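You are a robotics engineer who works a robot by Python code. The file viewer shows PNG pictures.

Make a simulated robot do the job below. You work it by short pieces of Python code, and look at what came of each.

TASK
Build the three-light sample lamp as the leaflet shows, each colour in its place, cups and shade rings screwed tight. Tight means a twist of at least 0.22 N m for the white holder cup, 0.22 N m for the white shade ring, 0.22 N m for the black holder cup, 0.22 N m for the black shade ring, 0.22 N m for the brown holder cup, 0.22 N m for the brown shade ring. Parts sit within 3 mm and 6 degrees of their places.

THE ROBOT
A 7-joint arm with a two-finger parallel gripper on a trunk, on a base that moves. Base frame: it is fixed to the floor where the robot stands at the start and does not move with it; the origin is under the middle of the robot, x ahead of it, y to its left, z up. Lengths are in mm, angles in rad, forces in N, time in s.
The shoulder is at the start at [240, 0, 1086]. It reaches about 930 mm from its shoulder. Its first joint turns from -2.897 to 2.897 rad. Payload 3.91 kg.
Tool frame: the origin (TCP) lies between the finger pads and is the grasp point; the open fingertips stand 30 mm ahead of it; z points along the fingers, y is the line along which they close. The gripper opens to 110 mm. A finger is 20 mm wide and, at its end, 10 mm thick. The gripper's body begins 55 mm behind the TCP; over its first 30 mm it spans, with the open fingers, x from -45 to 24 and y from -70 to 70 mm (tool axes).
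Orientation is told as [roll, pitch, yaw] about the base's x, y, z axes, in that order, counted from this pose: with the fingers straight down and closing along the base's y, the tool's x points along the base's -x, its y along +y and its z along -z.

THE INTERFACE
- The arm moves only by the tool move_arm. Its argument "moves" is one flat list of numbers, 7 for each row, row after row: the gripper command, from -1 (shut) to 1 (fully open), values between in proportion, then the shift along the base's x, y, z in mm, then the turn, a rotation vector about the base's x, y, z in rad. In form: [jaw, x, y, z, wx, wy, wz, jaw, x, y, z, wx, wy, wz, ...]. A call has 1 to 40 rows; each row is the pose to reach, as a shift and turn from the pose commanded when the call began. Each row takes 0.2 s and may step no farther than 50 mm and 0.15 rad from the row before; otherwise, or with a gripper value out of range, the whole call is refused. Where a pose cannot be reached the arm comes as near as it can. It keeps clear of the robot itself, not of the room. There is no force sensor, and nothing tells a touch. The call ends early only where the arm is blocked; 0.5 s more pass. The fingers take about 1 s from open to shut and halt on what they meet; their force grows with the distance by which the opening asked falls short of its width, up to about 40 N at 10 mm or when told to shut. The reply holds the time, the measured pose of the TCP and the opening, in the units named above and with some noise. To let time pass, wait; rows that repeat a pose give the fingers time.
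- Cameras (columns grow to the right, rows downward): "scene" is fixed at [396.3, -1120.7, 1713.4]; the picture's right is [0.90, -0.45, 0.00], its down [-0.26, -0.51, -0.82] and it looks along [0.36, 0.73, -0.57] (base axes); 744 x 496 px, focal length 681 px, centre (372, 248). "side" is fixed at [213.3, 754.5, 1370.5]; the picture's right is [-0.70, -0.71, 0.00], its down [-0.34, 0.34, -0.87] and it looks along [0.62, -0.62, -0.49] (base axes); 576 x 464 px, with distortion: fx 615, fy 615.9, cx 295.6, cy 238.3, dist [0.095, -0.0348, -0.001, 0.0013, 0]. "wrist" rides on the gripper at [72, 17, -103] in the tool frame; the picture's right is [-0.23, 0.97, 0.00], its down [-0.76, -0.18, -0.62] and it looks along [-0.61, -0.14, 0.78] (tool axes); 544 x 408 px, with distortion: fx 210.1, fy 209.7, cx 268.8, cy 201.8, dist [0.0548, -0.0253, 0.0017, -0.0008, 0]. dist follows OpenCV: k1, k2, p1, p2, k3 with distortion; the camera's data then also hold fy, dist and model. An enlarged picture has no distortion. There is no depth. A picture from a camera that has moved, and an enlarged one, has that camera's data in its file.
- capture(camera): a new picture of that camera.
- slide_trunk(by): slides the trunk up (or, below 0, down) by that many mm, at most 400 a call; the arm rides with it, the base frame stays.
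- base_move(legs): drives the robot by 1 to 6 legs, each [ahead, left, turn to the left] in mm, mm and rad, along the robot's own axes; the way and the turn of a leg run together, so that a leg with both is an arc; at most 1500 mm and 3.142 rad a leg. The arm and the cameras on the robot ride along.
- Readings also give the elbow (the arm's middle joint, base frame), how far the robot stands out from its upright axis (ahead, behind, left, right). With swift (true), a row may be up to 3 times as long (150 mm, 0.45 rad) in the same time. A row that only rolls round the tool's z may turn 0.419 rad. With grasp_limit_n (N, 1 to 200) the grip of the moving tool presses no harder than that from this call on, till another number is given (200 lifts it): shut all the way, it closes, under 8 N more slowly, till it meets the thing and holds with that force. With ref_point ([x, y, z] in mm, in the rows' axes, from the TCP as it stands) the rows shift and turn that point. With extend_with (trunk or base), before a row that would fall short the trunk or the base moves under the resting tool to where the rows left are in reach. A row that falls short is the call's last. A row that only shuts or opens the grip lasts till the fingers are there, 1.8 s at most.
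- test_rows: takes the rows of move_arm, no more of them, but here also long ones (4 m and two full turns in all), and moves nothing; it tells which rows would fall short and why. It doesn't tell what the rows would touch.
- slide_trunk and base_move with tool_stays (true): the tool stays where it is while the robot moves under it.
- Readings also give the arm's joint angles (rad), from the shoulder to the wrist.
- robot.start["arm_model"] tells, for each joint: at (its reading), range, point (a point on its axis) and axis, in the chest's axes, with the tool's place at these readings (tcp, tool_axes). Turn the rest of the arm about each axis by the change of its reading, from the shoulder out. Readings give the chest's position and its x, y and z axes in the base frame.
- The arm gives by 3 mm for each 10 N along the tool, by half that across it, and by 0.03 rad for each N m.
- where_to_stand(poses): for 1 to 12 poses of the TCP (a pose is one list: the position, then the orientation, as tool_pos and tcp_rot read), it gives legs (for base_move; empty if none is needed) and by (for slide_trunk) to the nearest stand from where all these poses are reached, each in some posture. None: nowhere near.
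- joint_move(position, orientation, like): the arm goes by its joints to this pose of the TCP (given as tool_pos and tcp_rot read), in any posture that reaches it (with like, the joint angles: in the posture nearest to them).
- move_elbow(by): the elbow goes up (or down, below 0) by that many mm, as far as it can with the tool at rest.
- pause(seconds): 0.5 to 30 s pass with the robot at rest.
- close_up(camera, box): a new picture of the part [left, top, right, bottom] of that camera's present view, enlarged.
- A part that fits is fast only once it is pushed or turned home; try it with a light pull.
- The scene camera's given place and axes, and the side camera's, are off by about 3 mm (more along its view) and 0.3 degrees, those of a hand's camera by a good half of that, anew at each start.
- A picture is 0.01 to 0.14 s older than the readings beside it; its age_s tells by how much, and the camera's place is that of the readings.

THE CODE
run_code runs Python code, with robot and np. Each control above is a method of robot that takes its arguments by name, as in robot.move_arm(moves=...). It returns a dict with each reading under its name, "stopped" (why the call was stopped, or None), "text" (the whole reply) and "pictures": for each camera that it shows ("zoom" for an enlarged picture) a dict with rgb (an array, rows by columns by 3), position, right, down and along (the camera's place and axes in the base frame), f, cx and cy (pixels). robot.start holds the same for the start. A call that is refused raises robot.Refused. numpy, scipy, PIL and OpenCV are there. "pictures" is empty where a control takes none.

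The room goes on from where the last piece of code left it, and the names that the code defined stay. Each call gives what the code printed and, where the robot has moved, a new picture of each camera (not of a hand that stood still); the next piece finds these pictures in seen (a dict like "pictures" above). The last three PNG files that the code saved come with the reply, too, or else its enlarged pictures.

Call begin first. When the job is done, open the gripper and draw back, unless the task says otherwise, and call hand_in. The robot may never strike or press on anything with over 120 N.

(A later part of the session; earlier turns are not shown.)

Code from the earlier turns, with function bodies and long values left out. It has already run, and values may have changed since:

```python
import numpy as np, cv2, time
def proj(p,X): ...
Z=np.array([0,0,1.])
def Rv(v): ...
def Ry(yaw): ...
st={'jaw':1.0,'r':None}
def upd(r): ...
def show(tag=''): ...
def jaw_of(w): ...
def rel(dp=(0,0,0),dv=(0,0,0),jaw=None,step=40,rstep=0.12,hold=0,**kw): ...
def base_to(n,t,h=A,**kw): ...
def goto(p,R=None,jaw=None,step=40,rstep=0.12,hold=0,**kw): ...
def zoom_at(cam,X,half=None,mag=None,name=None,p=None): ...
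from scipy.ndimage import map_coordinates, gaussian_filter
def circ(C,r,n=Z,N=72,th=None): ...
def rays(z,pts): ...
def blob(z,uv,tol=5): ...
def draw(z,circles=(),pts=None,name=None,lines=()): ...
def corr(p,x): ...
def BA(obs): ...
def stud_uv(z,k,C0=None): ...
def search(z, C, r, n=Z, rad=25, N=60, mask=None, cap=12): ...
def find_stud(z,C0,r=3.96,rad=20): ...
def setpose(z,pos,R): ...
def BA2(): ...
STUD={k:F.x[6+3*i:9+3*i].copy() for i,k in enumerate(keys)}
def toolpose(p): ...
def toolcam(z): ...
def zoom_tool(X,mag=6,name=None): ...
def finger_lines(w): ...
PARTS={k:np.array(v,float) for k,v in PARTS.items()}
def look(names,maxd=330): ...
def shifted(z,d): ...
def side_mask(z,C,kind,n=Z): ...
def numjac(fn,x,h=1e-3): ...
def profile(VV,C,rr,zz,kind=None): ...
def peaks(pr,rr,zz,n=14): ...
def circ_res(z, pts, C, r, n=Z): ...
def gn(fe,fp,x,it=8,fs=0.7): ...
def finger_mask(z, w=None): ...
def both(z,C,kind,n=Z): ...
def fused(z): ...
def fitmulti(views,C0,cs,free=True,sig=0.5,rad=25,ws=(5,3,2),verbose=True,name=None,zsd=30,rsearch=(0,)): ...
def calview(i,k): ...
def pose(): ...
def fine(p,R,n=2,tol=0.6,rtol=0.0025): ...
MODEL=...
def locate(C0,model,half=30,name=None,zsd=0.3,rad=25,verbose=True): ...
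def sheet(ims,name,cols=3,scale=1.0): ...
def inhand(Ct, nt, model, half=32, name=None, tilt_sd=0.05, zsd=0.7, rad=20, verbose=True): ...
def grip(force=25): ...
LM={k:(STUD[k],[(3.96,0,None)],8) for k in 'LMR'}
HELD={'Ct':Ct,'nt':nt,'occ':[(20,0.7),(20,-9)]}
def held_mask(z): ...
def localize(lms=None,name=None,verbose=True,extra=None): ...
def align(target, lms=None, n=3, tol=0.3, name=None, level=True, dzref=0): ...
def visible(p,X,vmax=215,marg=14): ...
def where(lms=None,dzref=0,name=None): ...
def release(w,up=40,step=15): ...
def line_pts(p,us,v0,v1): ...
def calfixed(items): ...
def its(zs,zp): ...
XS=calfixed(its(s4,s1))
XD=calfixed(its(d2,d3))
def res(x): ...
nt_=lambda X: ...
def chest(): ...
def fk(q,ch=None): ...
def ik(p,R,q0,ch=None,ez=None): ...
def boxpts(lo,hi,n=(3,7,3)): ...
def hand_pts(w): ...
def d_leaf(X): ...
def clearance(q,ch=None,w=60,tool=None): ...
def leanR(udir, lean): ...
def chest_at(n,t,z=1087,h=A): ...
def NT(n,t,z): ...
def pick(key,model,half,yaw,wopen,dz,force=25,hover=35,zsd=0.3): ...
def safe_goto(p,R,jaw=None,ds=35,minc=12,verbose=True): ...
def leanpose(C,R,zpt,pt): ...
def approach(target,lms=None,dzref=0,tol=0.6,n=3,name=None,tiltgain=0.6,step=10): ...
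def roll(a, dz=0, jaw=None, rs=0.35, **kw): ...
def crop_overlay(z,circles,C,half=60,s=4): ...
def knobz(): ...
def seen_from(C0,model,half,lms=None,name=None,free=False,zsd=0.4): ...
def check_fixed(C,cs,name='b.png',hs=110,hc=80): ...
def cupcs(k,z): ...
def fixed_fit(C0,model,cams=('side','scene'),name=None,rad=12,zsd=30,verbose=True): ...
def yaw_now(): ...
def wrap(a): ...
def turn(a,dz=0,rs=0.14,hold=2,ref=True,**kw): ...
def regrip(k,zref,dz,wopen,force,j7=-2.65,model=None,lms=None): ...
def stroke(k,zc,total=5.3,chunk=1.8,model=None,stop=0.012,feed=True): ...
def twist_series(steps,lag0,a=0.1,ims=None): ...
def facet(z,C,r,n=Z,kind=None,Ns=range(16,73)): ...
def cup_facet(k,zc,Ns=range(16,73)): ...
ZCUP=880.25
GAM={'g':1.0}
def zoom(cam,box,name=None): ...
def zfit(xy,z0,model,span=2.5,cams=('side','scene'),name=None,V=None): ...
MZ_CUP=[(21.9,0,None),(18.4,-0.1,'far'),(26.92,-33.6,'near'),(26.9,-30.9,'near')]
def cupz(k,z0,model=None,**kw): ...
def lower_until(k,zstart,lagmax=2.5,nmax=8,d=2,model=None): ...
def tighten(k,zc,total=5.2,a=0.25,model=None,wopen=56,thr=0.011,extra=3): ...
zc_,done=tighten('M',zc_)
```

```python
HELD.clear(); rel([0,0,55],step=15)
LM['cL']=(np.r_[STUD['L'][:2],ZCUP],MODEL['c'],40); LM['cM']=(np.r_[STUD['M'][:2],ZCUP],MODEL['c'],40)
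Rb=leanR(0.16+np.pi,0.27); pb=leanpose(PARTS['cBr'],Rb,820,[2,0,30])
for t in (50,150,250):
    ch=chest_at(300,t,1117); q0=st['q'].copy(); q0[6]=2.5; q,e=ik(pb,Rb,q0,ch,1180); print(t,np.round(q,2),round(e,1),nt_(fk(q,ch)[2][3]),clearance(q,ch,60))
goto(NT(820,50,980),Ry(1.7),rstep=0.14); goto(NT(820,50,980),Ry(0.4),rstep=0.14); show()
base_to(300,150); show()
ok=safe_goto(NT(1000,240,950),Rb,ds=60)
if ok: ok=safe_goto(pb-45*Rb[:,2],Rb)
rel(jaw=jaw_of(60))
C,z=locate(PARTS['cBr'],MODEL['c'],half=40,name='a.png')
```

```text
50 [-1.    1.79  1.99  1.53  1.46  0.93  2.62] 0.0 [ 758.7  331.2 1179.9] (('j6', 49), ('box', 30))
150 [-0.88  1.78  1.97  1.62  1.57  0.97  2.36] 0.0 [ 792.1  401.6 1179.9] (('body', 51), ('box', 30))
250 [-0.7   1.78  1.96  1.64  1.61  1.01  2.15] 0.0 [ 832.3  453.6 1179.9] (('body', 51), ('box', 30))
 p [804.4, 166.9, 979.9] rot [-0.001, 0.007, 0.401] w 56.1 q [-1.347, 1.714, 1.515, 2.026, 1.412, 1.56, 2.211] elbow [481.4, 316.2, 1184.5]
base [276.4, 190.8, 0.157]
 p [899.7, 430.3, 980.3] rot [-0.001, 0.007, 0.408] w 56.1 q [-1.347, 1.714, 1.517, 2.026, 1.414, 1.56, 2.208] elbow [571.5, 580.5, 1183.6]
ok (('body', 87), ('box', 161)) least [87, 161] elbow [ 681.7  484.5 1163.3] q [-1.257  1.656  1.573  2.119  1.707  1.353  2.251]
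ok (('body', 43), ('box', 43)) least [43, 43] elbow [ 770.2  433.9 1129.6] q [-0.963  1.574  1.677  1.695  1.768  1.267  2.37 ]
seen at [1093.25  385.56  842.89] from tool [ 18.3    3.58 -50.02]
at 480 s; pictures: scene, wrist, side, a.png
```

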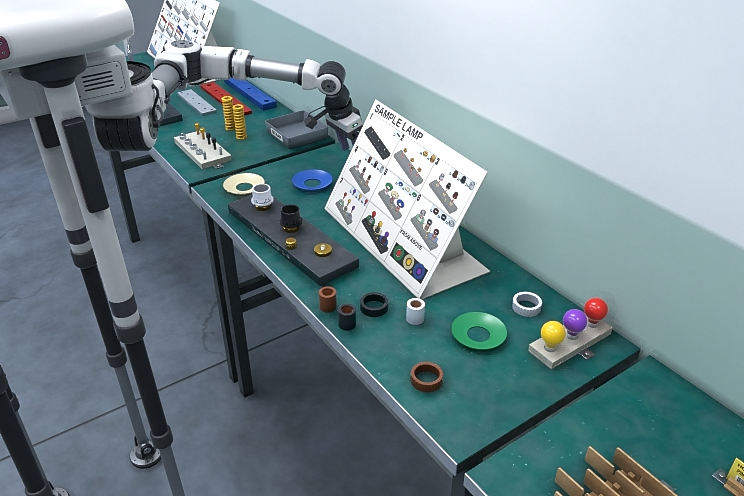

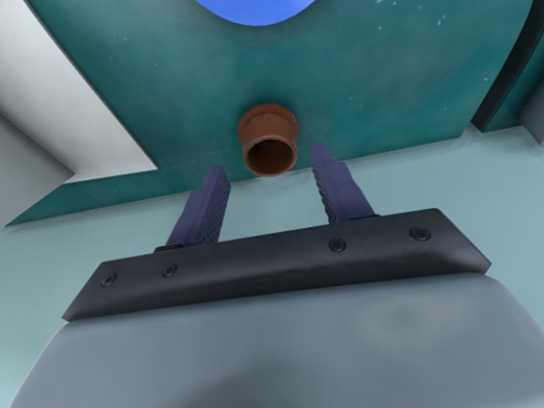

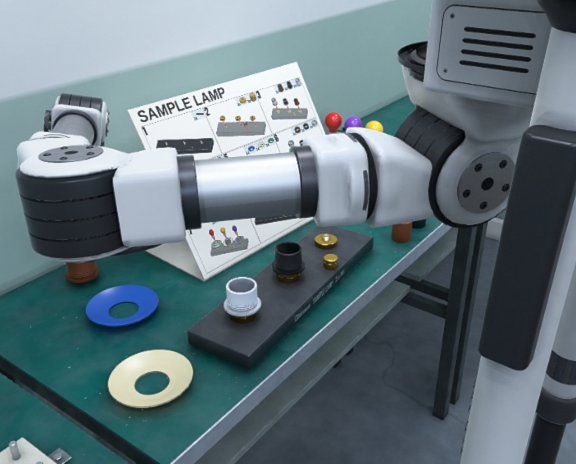

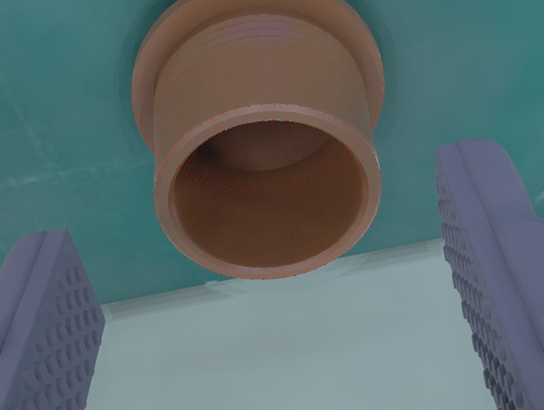

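```python
tgt=leanpose(C,z['tR'],C[2]-23,[2,0,30]); ok=safe_goto(st['p']+tgt-z['tp'],Rb,ds=25)
C,z=locate(C,MODEL['c'],half=48); Ct=z['tR'].T@(C-z['tp']); nt=z['tR'].T@Z; print(Ct,nt)
assert ok and abs(Ct[1])<2.5
grip(30); rel([0,0,10],step=6)
Ct2,nt2=inhand(Ct,nt,MODEL['c'],half=48,tilt_sd=0.01,zsd=0.4)
HELD.update(Ct=Ct2,nt=nt2,occ=[(22,1),(22,-15),(27,-31),(20,-43)])
ok=safe_goto(pb-70*Rb[:,2],Rb) and safe_goto(NT(960,240,985),Rb,ds=60)
assert ok
base_to(170,-100); show()
```

```text
ok (('body', 51), ('box', 31)) least [44, 31] elbow [ 780.6  425.8 1101.7] q [-0.935  1.525  1.726  1.635  1.82   1.213  2.382]
seen at [1093.16  385.54  842.05] from tool [ 5.54  0.48 -5.98]
[-3.6861 -0.4199  7.2721] [-0.2749  0.001  -0.9615]
grip width 42.4
in hand [-3.71 -0.24  7.76] axis [-0.2651 -0.0017 -0.9642] sd [0.165 0.137 0.165 0.007 0.006] med px 0.25 112
ok (('body', 42), ('box', 47)) least [42, 38] elbow [ 767.3  435.7 1142.8] q [-0.979  1.625  1.639  1.721  1.714  1.3    2.368]
ok (('fing', 116), ('box', 203)) least [49, 100] elbow [ 648.7  495.6 1182.4] q [-1.349  1.712  1.485  2.243  1.623  1.386  2.211]
base [182.3, -74.4, 0.156]
 p [820.4, 108.6, 984.1] rot [0.001, -0.27, 0.17] w 42.4 q [-1.349, 1.71, 1.485, 2.241, 1.623, 1.386, 2.211] elbow [476.4, 317.1, 1179.9]
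at 492 s; pictures: scene, wrist, side, 1302_zoom.png, 1307_zoom.png
```

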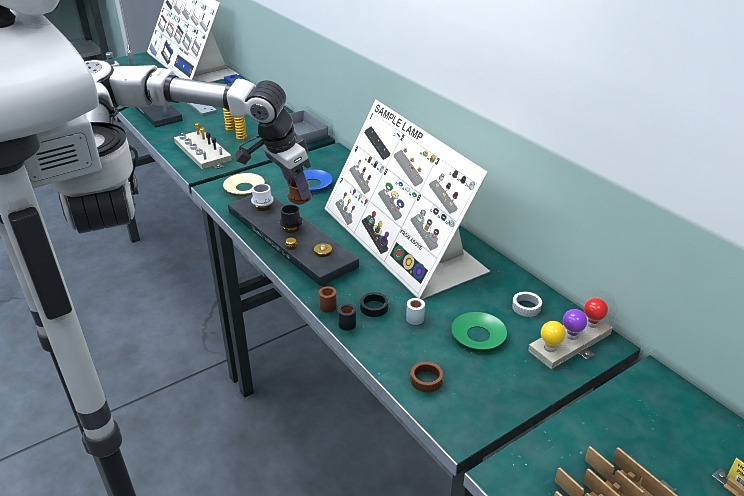

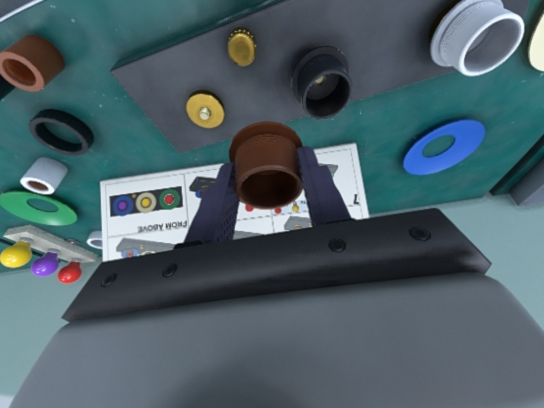

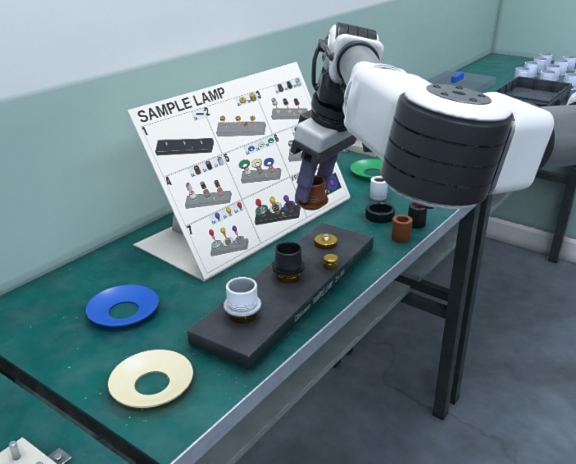

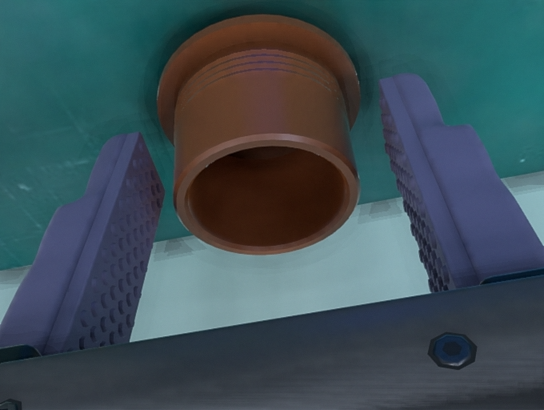

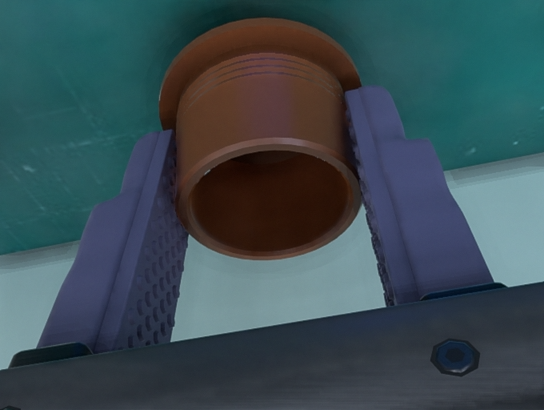

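```python
def set_down(xy,zref,wopen,R=None,press=1.0):
    R=st['R'] if R is None else R
    tp,tR=pose(); ax=tR@HELD['nt']; R=Rv(np.cross(ax,Z))@tR
    goto(np.r_[xy,zref+25]-R@HELD['Ct'],R,step=25,hold=1)
    tp,tR=pose(); P=tp+tR@HELD['Ct']; rel([0,0,zref+4-P[2]],step=8,hold=1)
    tp,tR=pose(); P=tp+tR@HELD['Ct']; rel([0,0,zref-press-P[2]],step=1.5,hold=2)
    tp,tR=pose(); P=tp+tR@HELD['Ct']; print('set down at',np.round(P,2),'tilt',np.round((tR@HELD['nt'])[:2],4))
    rel(jaw=jaw_of(wopen)); upd(robot.pause(seconds=0.5)); HELD.clear(); rel(-45*tR[:,2],step=15); return P
spot=NT(820,-400,0)[:2]
ok=safe_goto(np.r_[spot,950],st['R'],ds=120); assert ok
P=set_down(spot,842.9,62); PARTS['cBr']=np.r_[P[:2],842.9]
goto(PARTS['cBr']+[0,0,75],Ry(1.7),rstep=0.14); goto(PARTS['cBr']+[0,0,75],Ry(3.3),rstep=0.14)
Ct,nt=pick('cBr',MODEL['c'],42,3.3,62,6.0,force=30,hover=40); print(Ct,nt)
rel([0,0,70]); Ct2,nt2=inhand(Ct,nt,MODEL['c'],half=42,name='a.png',tilt_sd=0.005,zsd=0.4); show()
HELD.update(Ct=Ct2,nt=nt2,occ=[(22,1),(22,-15),(27,-31),(20,-43)])
```

```text
ok (('fing', 161), ('elbow', 343)) least [151, 342] elbow [ 763.5  -40.9 1182.4] q [-0.243  1.738  1.632  1.927  1.703  1.489  1.433]
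set down at [ 868.01 -280.11  843.46] tilt [-0.004 -0.001]
seen at [ 869.47 -279.39  842.6 ] from tool [  1.11   1.09 -46.2 ]
seen at [ 868.74 -279.87  842.3 ] from tool [ 0.72  0.01 -6.54]
grip width 42.5
[0.696  0.0982 6.5418] [ 0.0027  0.0006 -1.    ]
in hand [ 0.39 -0.15  6.7 ] axis [ 0.0036  0.0013 -1.    ] sd [0.152 0.09  0.154 0.004 0.004] med px 0.22 115
 p [867.6, -278.3, 935.5] rot [0.003, 0.003, -2.985] w 42.5 q [-0.234, 1.655, 1.583, 1.773, 1.496, 1.541, -1.536] elbow [762.5, 65.9, 1145.4]
at 516 s; pictures: scene, wrist, side, a.png
```

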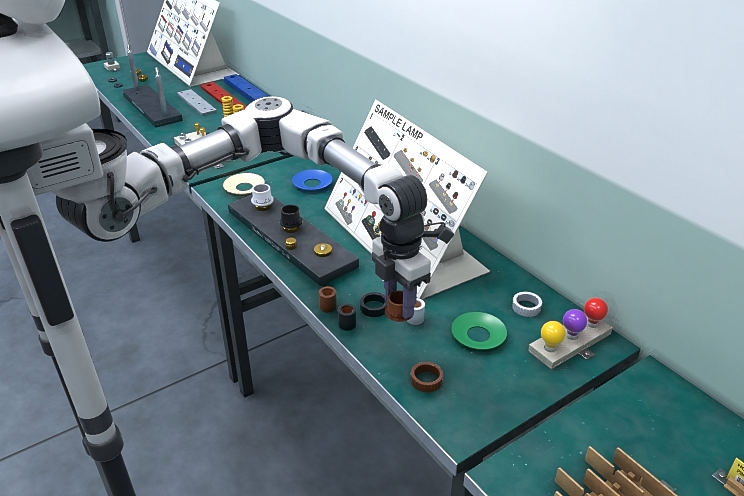

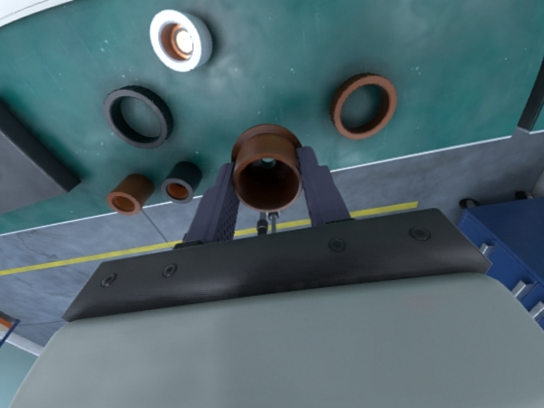

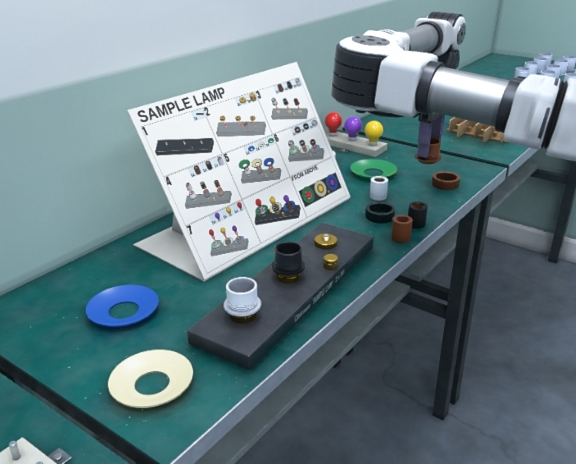

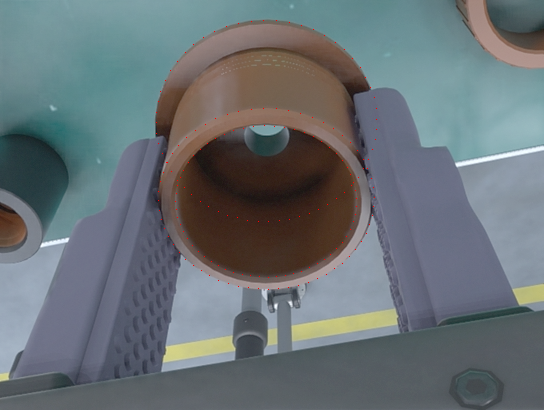

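```python
upd(robot.move_elbow(by=70))
goto(np.r_[STUD['R'][:2],950],Ry(3.38)); show()
e=approach(np.r_[STUD['R'][:2],890.5],name='a.png')
C=fixed_fit(np.r_[STUD['R'][:2],890.5]-e,MODEL['c'],name='b.png',rad=6); print(C-STUD['R'])
```

```text
p [852.2, 44.0, 948.7] rot [0.0, -0.005, -2.902] w 42.5 q [-1.035, 1.878, 1.67, 2.019, 1.326, 1.354, -1.023] elbow [578.9, 268.9, 1222.6]
loc ['wR', 'cL', 'cM'] corr [ 0.25 -0.15  0.32] sd [0.12 0.11 0.17] med px 0.46 | err [ -1.98   1.17 -52.64] tilt [ 0.0017 -0.0086]
loc ['cM'] corr [ 0.18  0.56 -0.38] sd [0.22 0.24 0.24] med px 0.31 | err [ 0.26 -0.53  0.5 ] tilt [-0.0023  0.0009]
C [852.06  45.51 890.34] sd [0.15 0.16 0.14] circles [(21.9, 890.34), (18.4, 890.24), (26.92, 856.74)] offs [0. 0.] med px 0.49 n 51
[ 0.5647  0.5097 45.196 ]
at 521 s; pictures: scene, wrist, side, a.png, b.png
```

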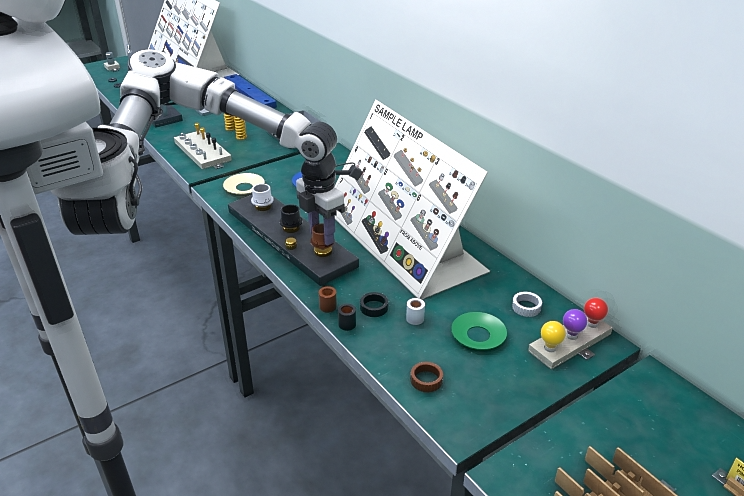

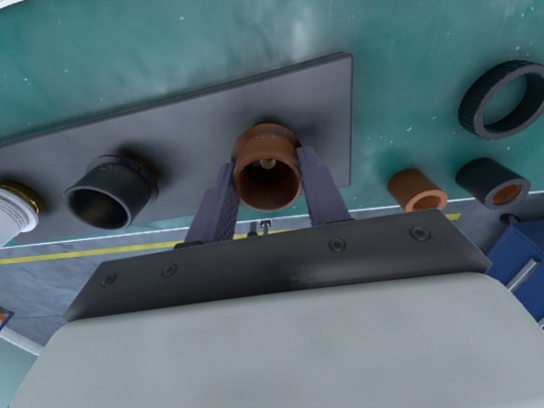

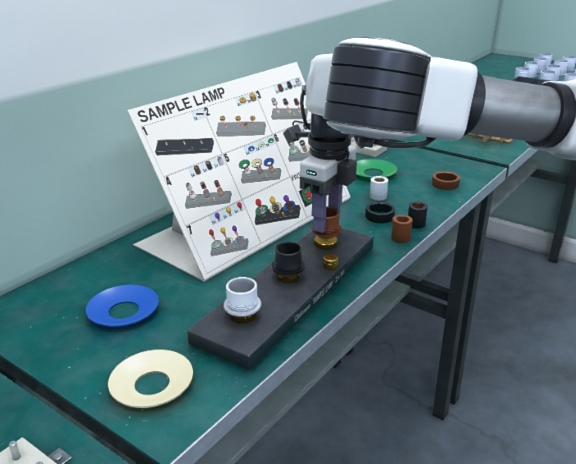

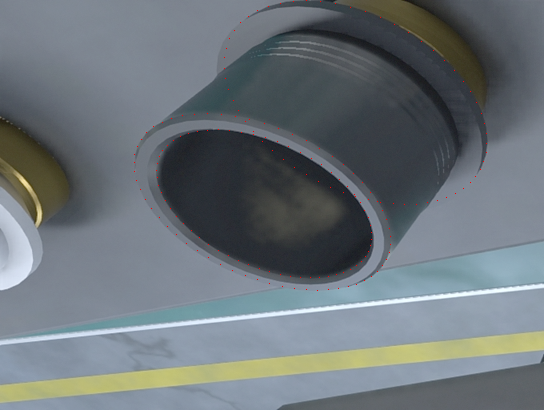

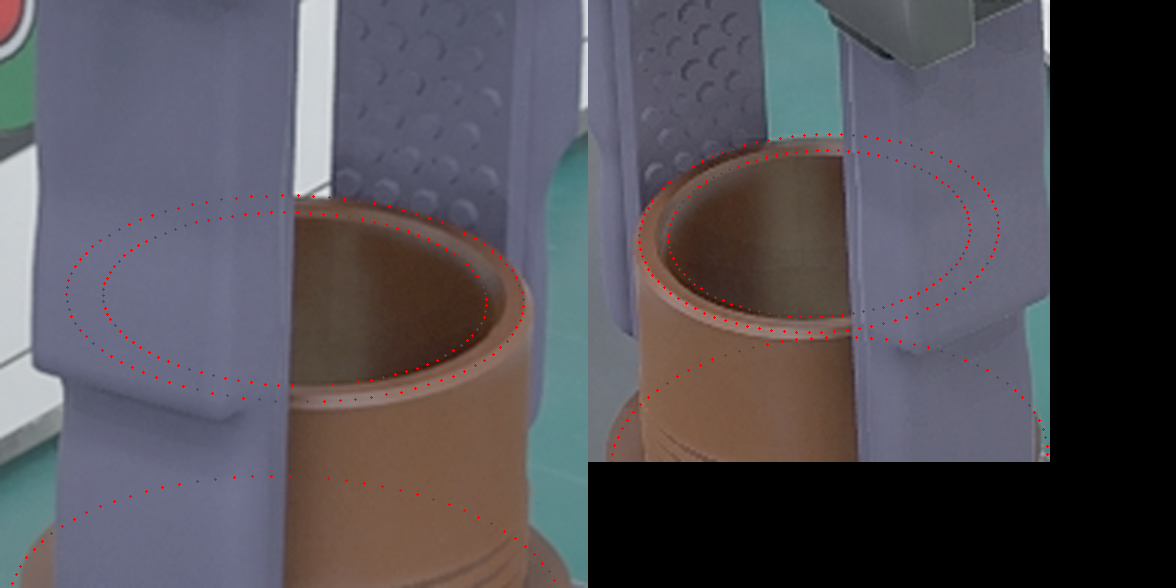

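```python
LM.pop('R',None); LM.pop('wR',None)
zc_,zl=lower_until('R',890.0)
assert zc_<886.8
zc_,lag=stroke('R',zc_,total=3.6,chunk=1.2,feed=False)
_=cupz('R',zc_,name='a.png')
```

```text
loc ['cM'] corr [ 0.28  0.18 -0.04] sd [0.21 0.23 0.23] med px 0.3 | part at [850.77  45.87 887.97] tilt [-0.0029 -0.0021]
   cmd 888.0 lag -0.0 fixed z 887.71
loc ['cM'] corr [0.39 0.27 0.77] sd [0.25 0.27 0.29] med px 0.67 | part at [850.96  45.27 886.91] tilt [-0.0003 -0.0023]
   cmd 886.0 lag 0.9 fixed z 885.89
loc ['cM'] corr [0.35 0.31 0.51] sd [0.23 0.24 0.31] med px 0.47 | part at [850.95  45.24 886.63] tilt [-0.0005 -0.0024]
   cmd 884.0 lag 2.6 fixed z 885.85
  turned 1.2 lag 0.0083 part [  0.     0.   885.65] w 42.5 j7 0.133
  turned 2.4 lag 0.0089 part [  0.     0.   885.32] w 42.4 j7 1.333
  turned 3.6 lag -0.0002 part [  0.     0.   885.08] w 42.4 j7 2.538
at 530 s; pictures: scene, wrist, side, a.png
```

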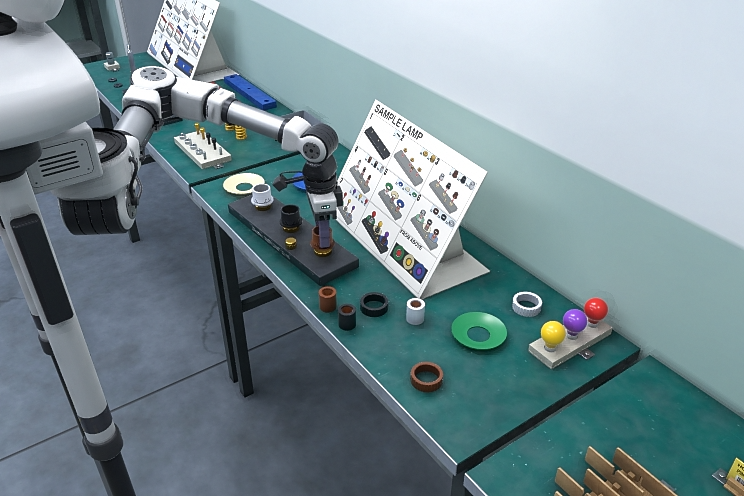

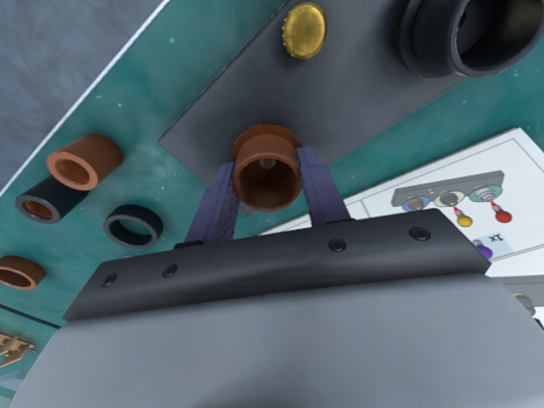

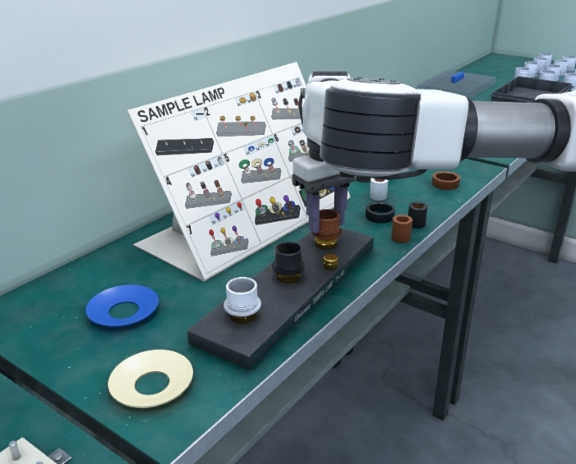

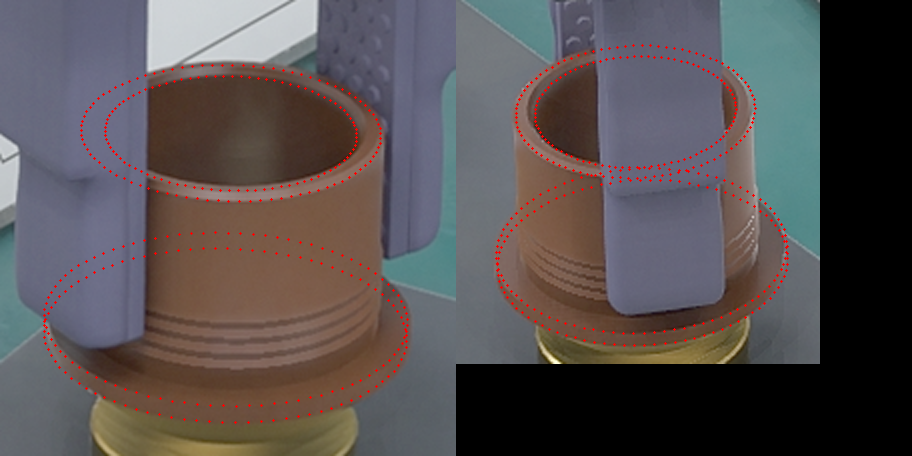

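```python
rel([0,0,1.5],hold=1)
for s in range(4):
    regrip('R',zc_+0.4,6,56,12); zc_,lag=stroke('R',zc_,chunk=2.65 if s<3 else 1.77,stop=0.011)
    if lag>0.011: break
regrip('R',zc_+0.4,6,56,20); zc_,done=tighten('R',zc_,thr=0.014); print(done)
GAM['g']=1; zoom('side',[220,200,360,325],'a.png'); GAM['g']=0.6
```

```text
regrip err [-0.15  0.36 -0.23] tilt [0.0004 0.0038] w 42.2 j7 -2.644
  turned 2.65 lag 0.0009 part [  0.     0.   884.46] w 42.2 j7 -0.003
  turned 5.3 lag -0.0031 part [  0.    0.  883.8] w 42.2 j7 2.639
regrip err [ 0.26 -0.23 -0.57] tilt [-0.0004  0.0003] w 42.5 j7 -2.635
  turned 2.65 lag 0.0016 part [  0.     0.   883.22] w 42.5 j7 -0.002
  turned 5.3 lag -0.0 part [  0.     0.   882.53] w 42.5 j7 2.644
regrip err [-0.4   0.04  0.08] tilt [-0.0016  0.0015] w 43.1 j7 -2.628
  turned 2.65 lag -0.0016 part [  0.     0.   881.99] w 43.1 j7 0.007
  turned 5.3 lag -0.001 part [  0.     0.   881.29] w 43.1 j7 2.653
regrip err [ 0.17  0.27 -0.19] tilt [-0.0045  0.0035] w 43.4 j7 -2.646
  turned 1.77 lag -0.0072 part [  0.     0.   880.78] w 43.4 j7 -0.871
  turned 3.54 lag -0.0031 part [  0.     0.   880.39] w 43.4 j7 0.894
  turned 5.3 lag -0.0036 part [  0.     0.   879.95] w 43.4 j7 2.646
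regrip err [ 0.13 -0.35 -0.31] tilt [-0.0007  0.0018] w 43.1 j7 -2.625
turned 2.49 lags [-0.0027, 0.0005, 0.0041, 0.0038, 0.0071, 0.007, 0.0082, 0.0125, 0.0158, 0.014, 0.0135, 0.0124] z 879.77
spring back 0.0128 0.014 z 879.75
True
at 618 s; pictures: scene, wrist, side, a.png
```

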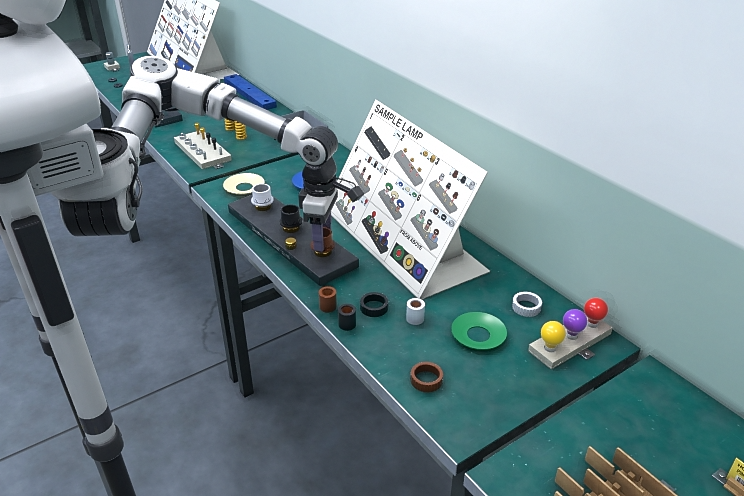

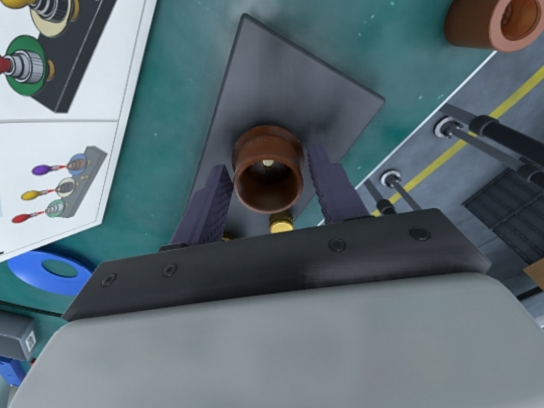

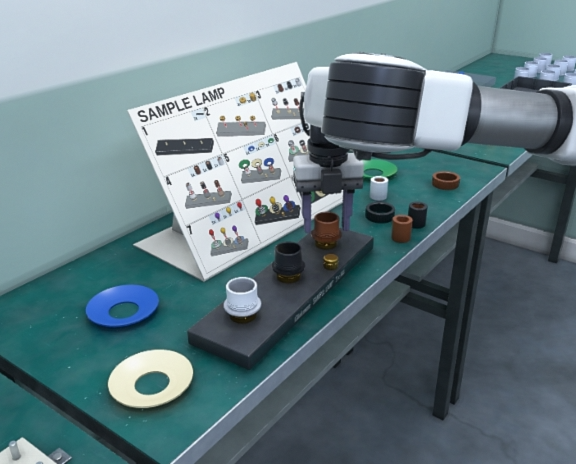

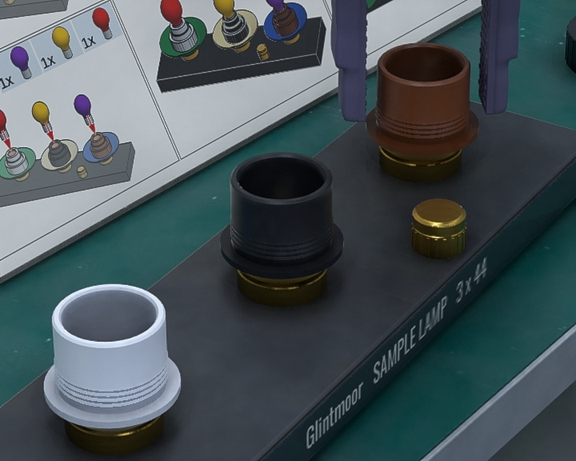

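```python
def proof(k,zref,dz,wopen,force,model=None,mz=None,n=5,a=0.07,j7=None):
    regrip(k,zref,dz,wopen,force,j7=st['q'][6] if j7 is None else j7,model=model)
    y0=yaw_now(); tot=0; lags=[]
    for i in range(n):
        turn(-a,hold=3); tot+=a; lags.append(round(float(wrap(yaw_now()-(y0-tot))),4))
    ya=yaw_now(); qa7=st['q'][6]; rel(jaw=jaw_of(wopen)); upd(robot.pause(seconds=0.6)); HELD.clear()
    print(k,'lags',lags,'spring back',round(wrap(ya-yaw_now()),4),round(st['q'][6]-qa7,4),'z',round(cupz(k,zref,mz)[2],2))
proof('R',880.2,6,56,24,j7=-0.9)
rel([0,0,50],step=15); goto(np.r_[STUD['L'][:2],936],Ry(3.38),jaw=jaw_of(60)); C,z=locate(np.r_[STUD['L'][:2],ZCUP],MODEL['c'],half=40); rel(C+[0,0,6]-z['tp'],step=12,hold=1)
proof('L',880.2,6,56,24)
rel([0,0,60],step=15)
print([round(cupz(k,880)[2],2) for k in 'LMR'])
GAM['g']=1; zoom('side',[220,200,360,325],'a.png'); GAM['g']=0.6
```

```text
regrip err [ 0.23 -0.79 -0.29] tilt [0.0019 0.001 ] w 42.3 j7 -0.892
R lags [0.0282, 0.027, 0.0264, 0.0166, 0.0191] spring back 0.0107 0.01 z 879.7
seen at [792.34 289.53 880.38] from tool [  2.58   1.26 -56.15]
regrip err [-0.14 -0.12 -0.61] tilt [ 0.0016 -0.0015] w 42.4 j7 -0.415
L lags [0.0138, 0.0163, 0.0138, 0.0137, 0.0141] spring back 0.0168 0.019 z 879.82
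[np.float64(879.82), np.float64(879.74), np.float64(879.74)]
at 645 s; pictures: scene, wrist, side, a.png
```

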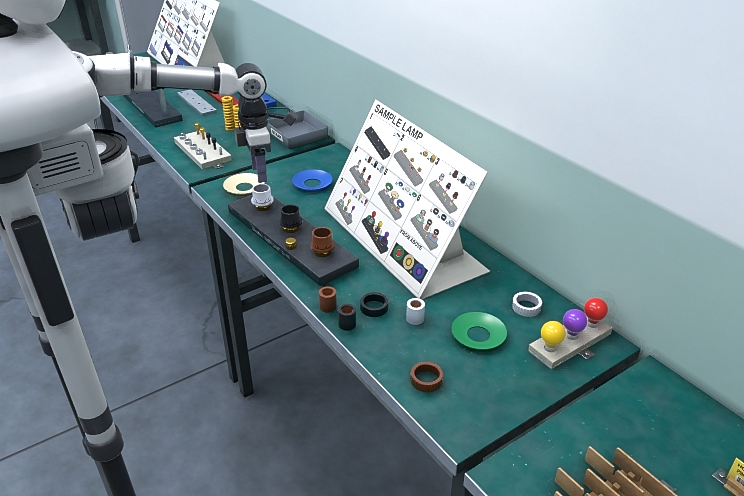

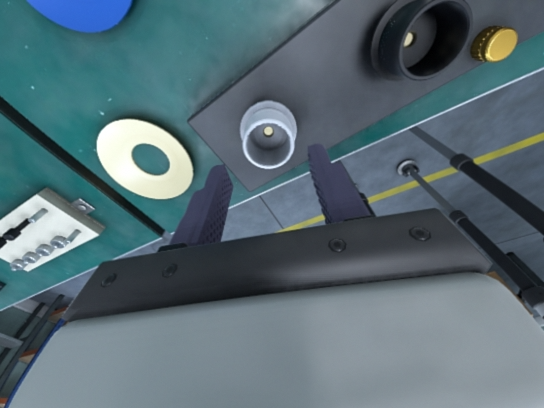

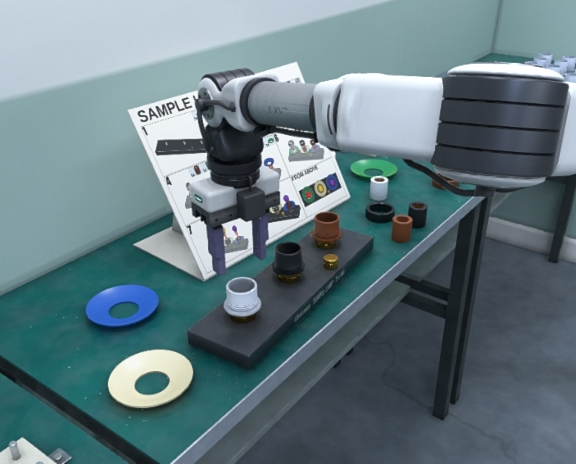

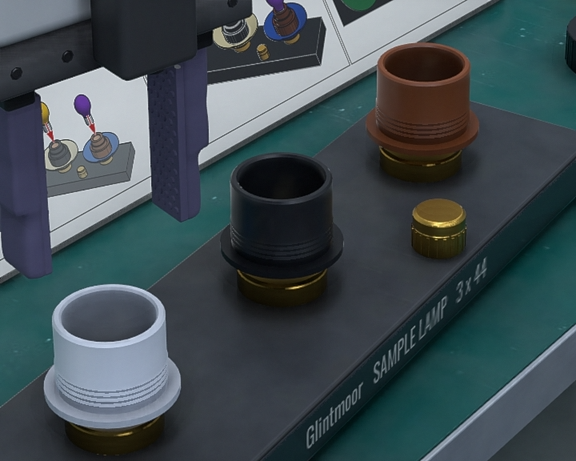

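```python
LM.clear()
for k in 'LMR': LM['c'+k]=(np.r_[STUD[k][:2],ZCUP],MODEL['c'],42)
MODEL['s']=[(12.33,0,None),(17.9,-0.5,'far')]
def pick_socket(key,yaw,wopen=52):
    C=PARTS[key].copy(); C[2]=841.6; PARTS[key]=C
    Ct,nt=pick(key,MODEL['s'],36,yaw,wopen,21.5,force=30,hover=30); print(Ct,nt)
    rel([0,0,90]); 
    Ct2,nt2=inhand(Ct,nt,MODEL['s']+[(17.9,-40.7,'near')],half=40,name='a.png',tilt_sd=0.01,zsd=0.4)
    HELD.update(Ct=Ct2,nt=nt2,occ=[(18,0),(18,-10),(18,-20),(18,-30),(18,-41.6)])
goto(NT(830,0,975),Ry(1.7),rstep=0.14); goto(NT(860,-330,930),Ry(0.3),rstep=0.14); show()
pick_socket('sWh',0.3); show()
```

```text
p [897.4, -202.7, 927.5] rot [0.004, 0.002, 0.294] w 56.4 q [-0.396, 1.705, 1.641, 1.784, 1.452, 1.478, 1.627] elbow [741.8, 120.7, 1164.0]
seen at [ 940.87 -218.38  841.53] from tool [ -0.9    0.26 -51.86]
seen at [ 941.6  -217.97  841.59] from tool [  0.23  -0.15 -21.7 ]
grip width 34.7
[-0.1129 -0.1483 21.696 ] [-0.0027 -0.0031 -1.    ]
in hand [-0.46 -0.28 21.92] axis [-0.0075 -0.0024 -1.    ] sd [0.16  0.066 0.218 0.003 0.003] med px 0.33 146
 p [940.4, -217.4, 968.5] rot [-0.003, -0.002, 0.304] w 34.7 q [-0.309, 1.747, 1.6, 1.593, 1.4, 1.536, 1.717] elbow [749.4, 93.1, 1178.6]
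at 656 s; pictures: scene, wrist, side, a.png
```

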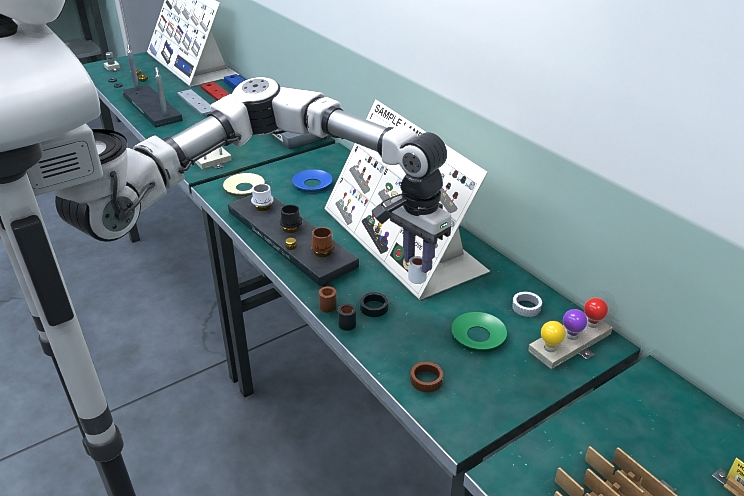

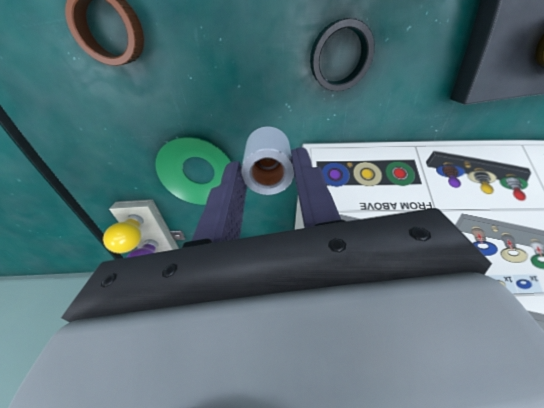

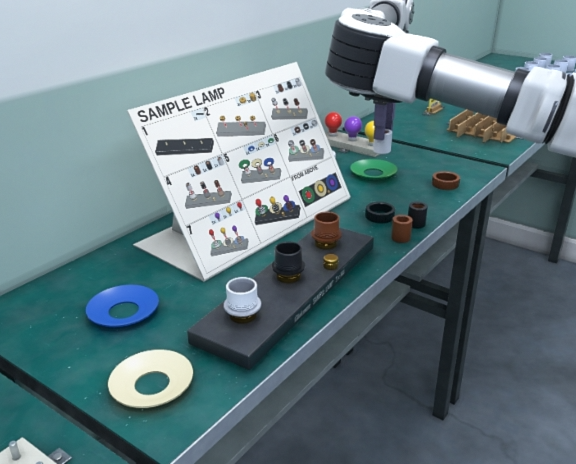

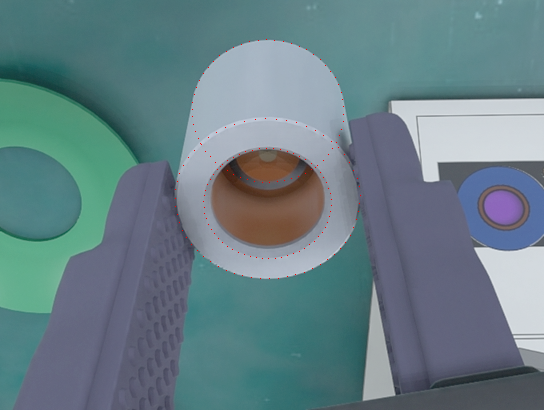

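```python
goto(NT(850,-300,985),Ry(0.3)); goto(np.r_[STUD['L'][:2],985],Ry(0.35)); show()
e=approach(np.r_[STUD['L'][:2],884.3],dzref=-41.6,name='a.png',tol=0.5)
zt=884.3-e[2]+41.6; C=np.r_[STUD['L'][:2],zt]
_=check_fixed(C-[0,0,25],[(C,17.9),(C-[0,0,41],17.9),(np.r_[C[:2],ZCUP],21.9)],hs=130,hc=90)
```

```text
p [792.3, 287.4, 986.1] rot [0.0, 0.004, 0.356] w 34.7 q [-1.473, 1.691, 1.468, 1.805, 1.424, 1.646, 2.599] elbow [432.3, 321.2, 1161.4]
loc ['cL', 'cM', 'cR'] corr [-0.77 -0.22  0.08] sd [0.15 0.11 0.19] med px 0.57 | err [  1.19   0.7  -38.15] tilt [ 0.0039 -0.0125]
loc ['cM'] corr [ 0.15 -0.46  0.07] sd [0.22 0.23 0.31] med px 0.45 | err [-0.91  0.81  1.09] tilt [-0.0017 -0.0076]
loc ['cL', 'cM'] corr [-0.52 -0.29  0.44] sd [0.13 0.11 0.18] med px 0.33 | err [-0.44 -0.93  0.25] tilt [-0.0005 -0.0072]
loc ['cM'] corr [ 1.08 -0.42  0.46] sd [0.23 0.24 0.32] med px 0.33 | err [-0.86  0.42  0.26] tilt [-0.0013 -0.0087]
at 662 s; pictures: scene, wrist, side, a.png, b.png
```

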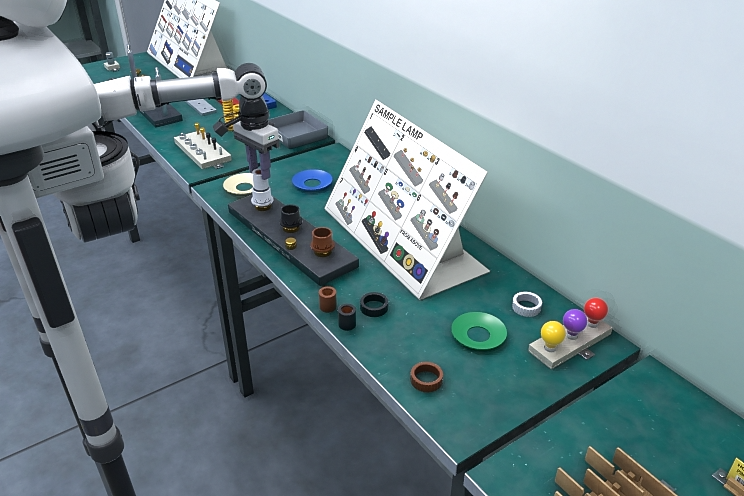

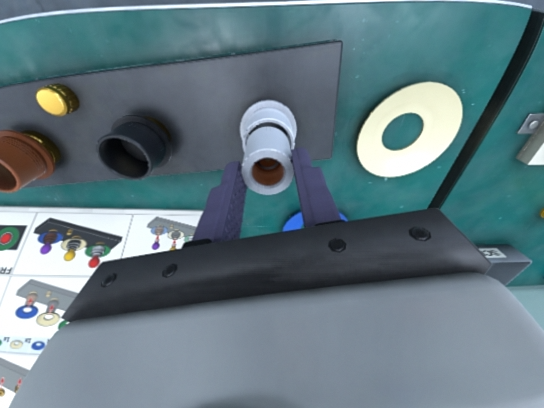

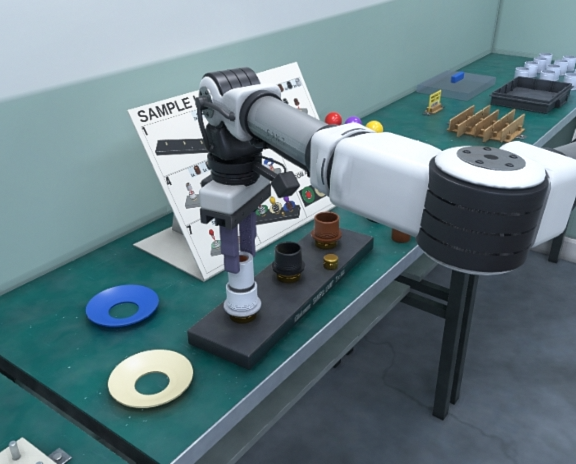

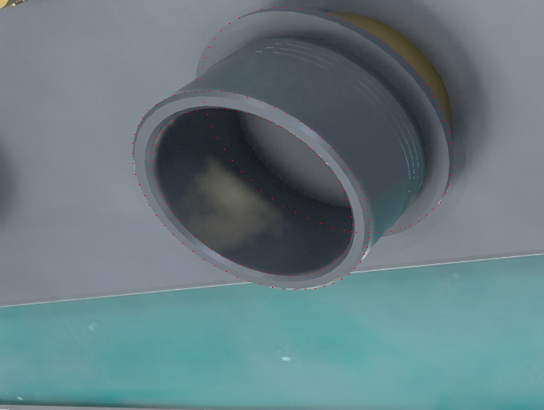

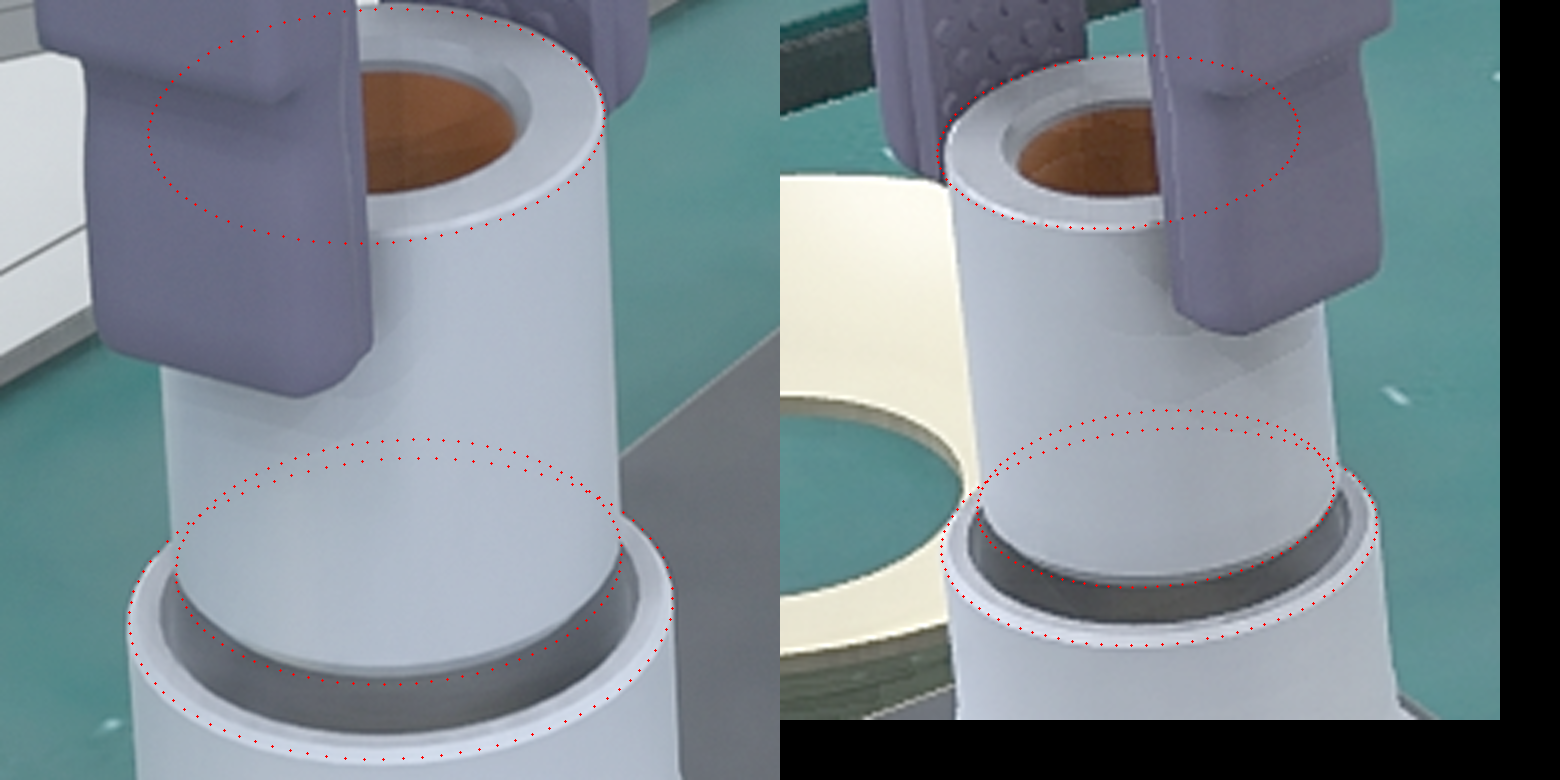

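```python
MZ_S=[(12.33,0,None),(17.9,-0.5,None)]
def insert(k,z0,zend,steps,mz,press=4):
    cmd=z0; tp0=pose()[0]
    for d in steps:
        rel([0,0,-d],step=2,hold=2); cmd-=d; tp=pose()[0]; zt=z0+tp[2]-tp0[2]; zf=zfit(STUD[k][:2],zt,mz)
        print('  cmd',round(cmd,1),'tool says',round(zt,1),'fixed',round(zf,2),'lag',round(zt-cmd,1),'xy',np.round(tp[:2]-tp0[:2],1),st['r']['tcp_rot'])
        if zt-cmd>press: break
    return cmd,zt,zf
cmd,zt,zf=insert('L',926.3,891.5,[6,6,10,9,3,3,3],MZ_S)
zfit(STUD['L'][:2],zf,MZ_S,name='a.png')
```

```text
cmd 920.3 tool says 921.0 fixed 920.2 lag 0.7 xy [0.5 0.3] [0.002, 0.0, 0.357]
  cmd 914.3 tool says 915.4 fixed 914.66 lag 1.1 xy [0.1 0.5] [0.002, 0.0, 0.357]
  cmd 904.3 tool says 904.7 fixed 904.24 lag 0.4 xy [1.2 0.5] [0.002, 0.0, 0.357]
  cmd 895.3 tool says 896.7 fixed 895.67 lag 1.4 xy [ 0.8 -0.4] [0.003, 0.0, 0.357]
  cmd 892.3 tool says 892.3 fixed 892.34 lag 0.0 xy [ 0.4 -0. ] [0.002, 0.0, 0.357]
  cmd 889.3 tool says 891.2 fixed 890.96 lag 1.9 xy [ 0.2 -0.6] [0.002, 0.0, 0.357]
  cmd 886.3 tool says 891.5 fixed 891.0 lag 5.2 xy [-0.   0.5] [-0.001, -0.006, 0.356]
at 670 s; pictures: scene, wrist, side, a.png
```

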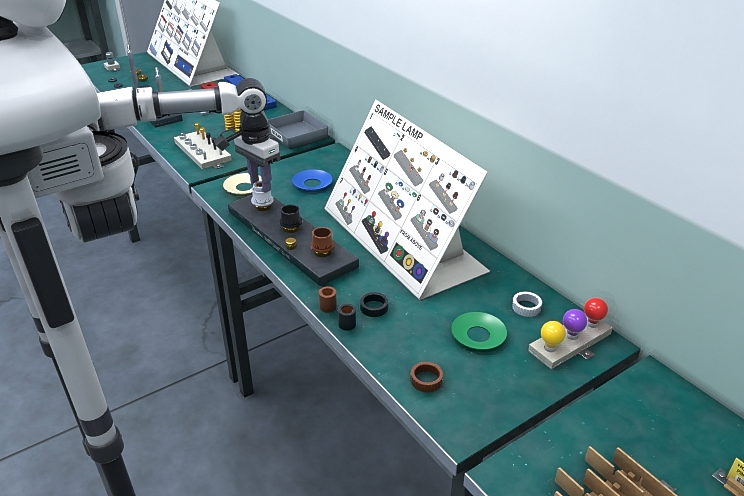

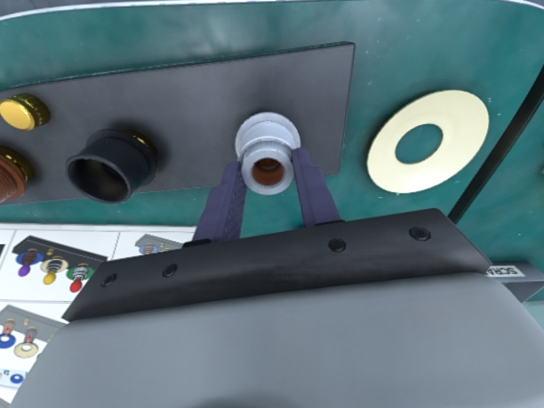

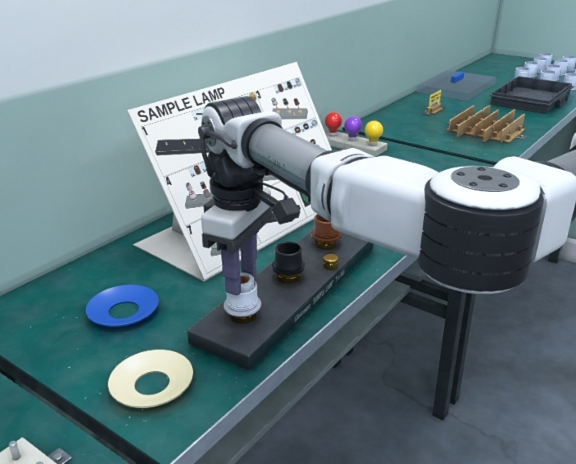

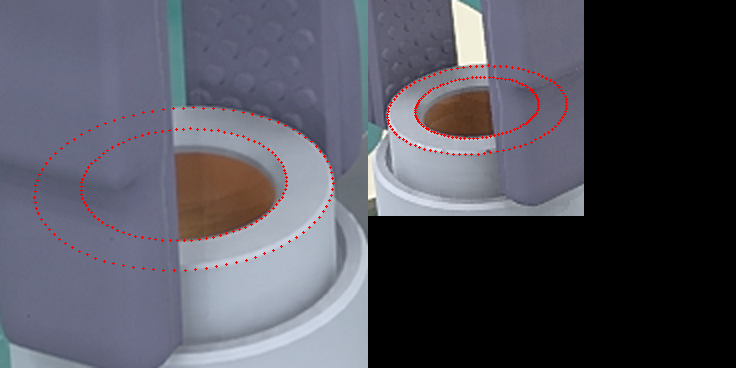

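```python
for d in (4.5,2,2):
    rel([0,0,d],step=1.5,hold=2); cmd+=d; print('cmd',round(cmd,1),'fixed',round(zfit(STUD['L'][:2],max(891,cmd-1),MZ_S,span=4),2))
```

```text
cmd 890.8 fixed 891.04
cmd 892.8 fixed 891.04
cmd 894.8 fixed 891.08
at 673 s; pictures: scene, wrist, side, 1690_zoom.png, 1693_zoom.png, 1694_zoom.png
```

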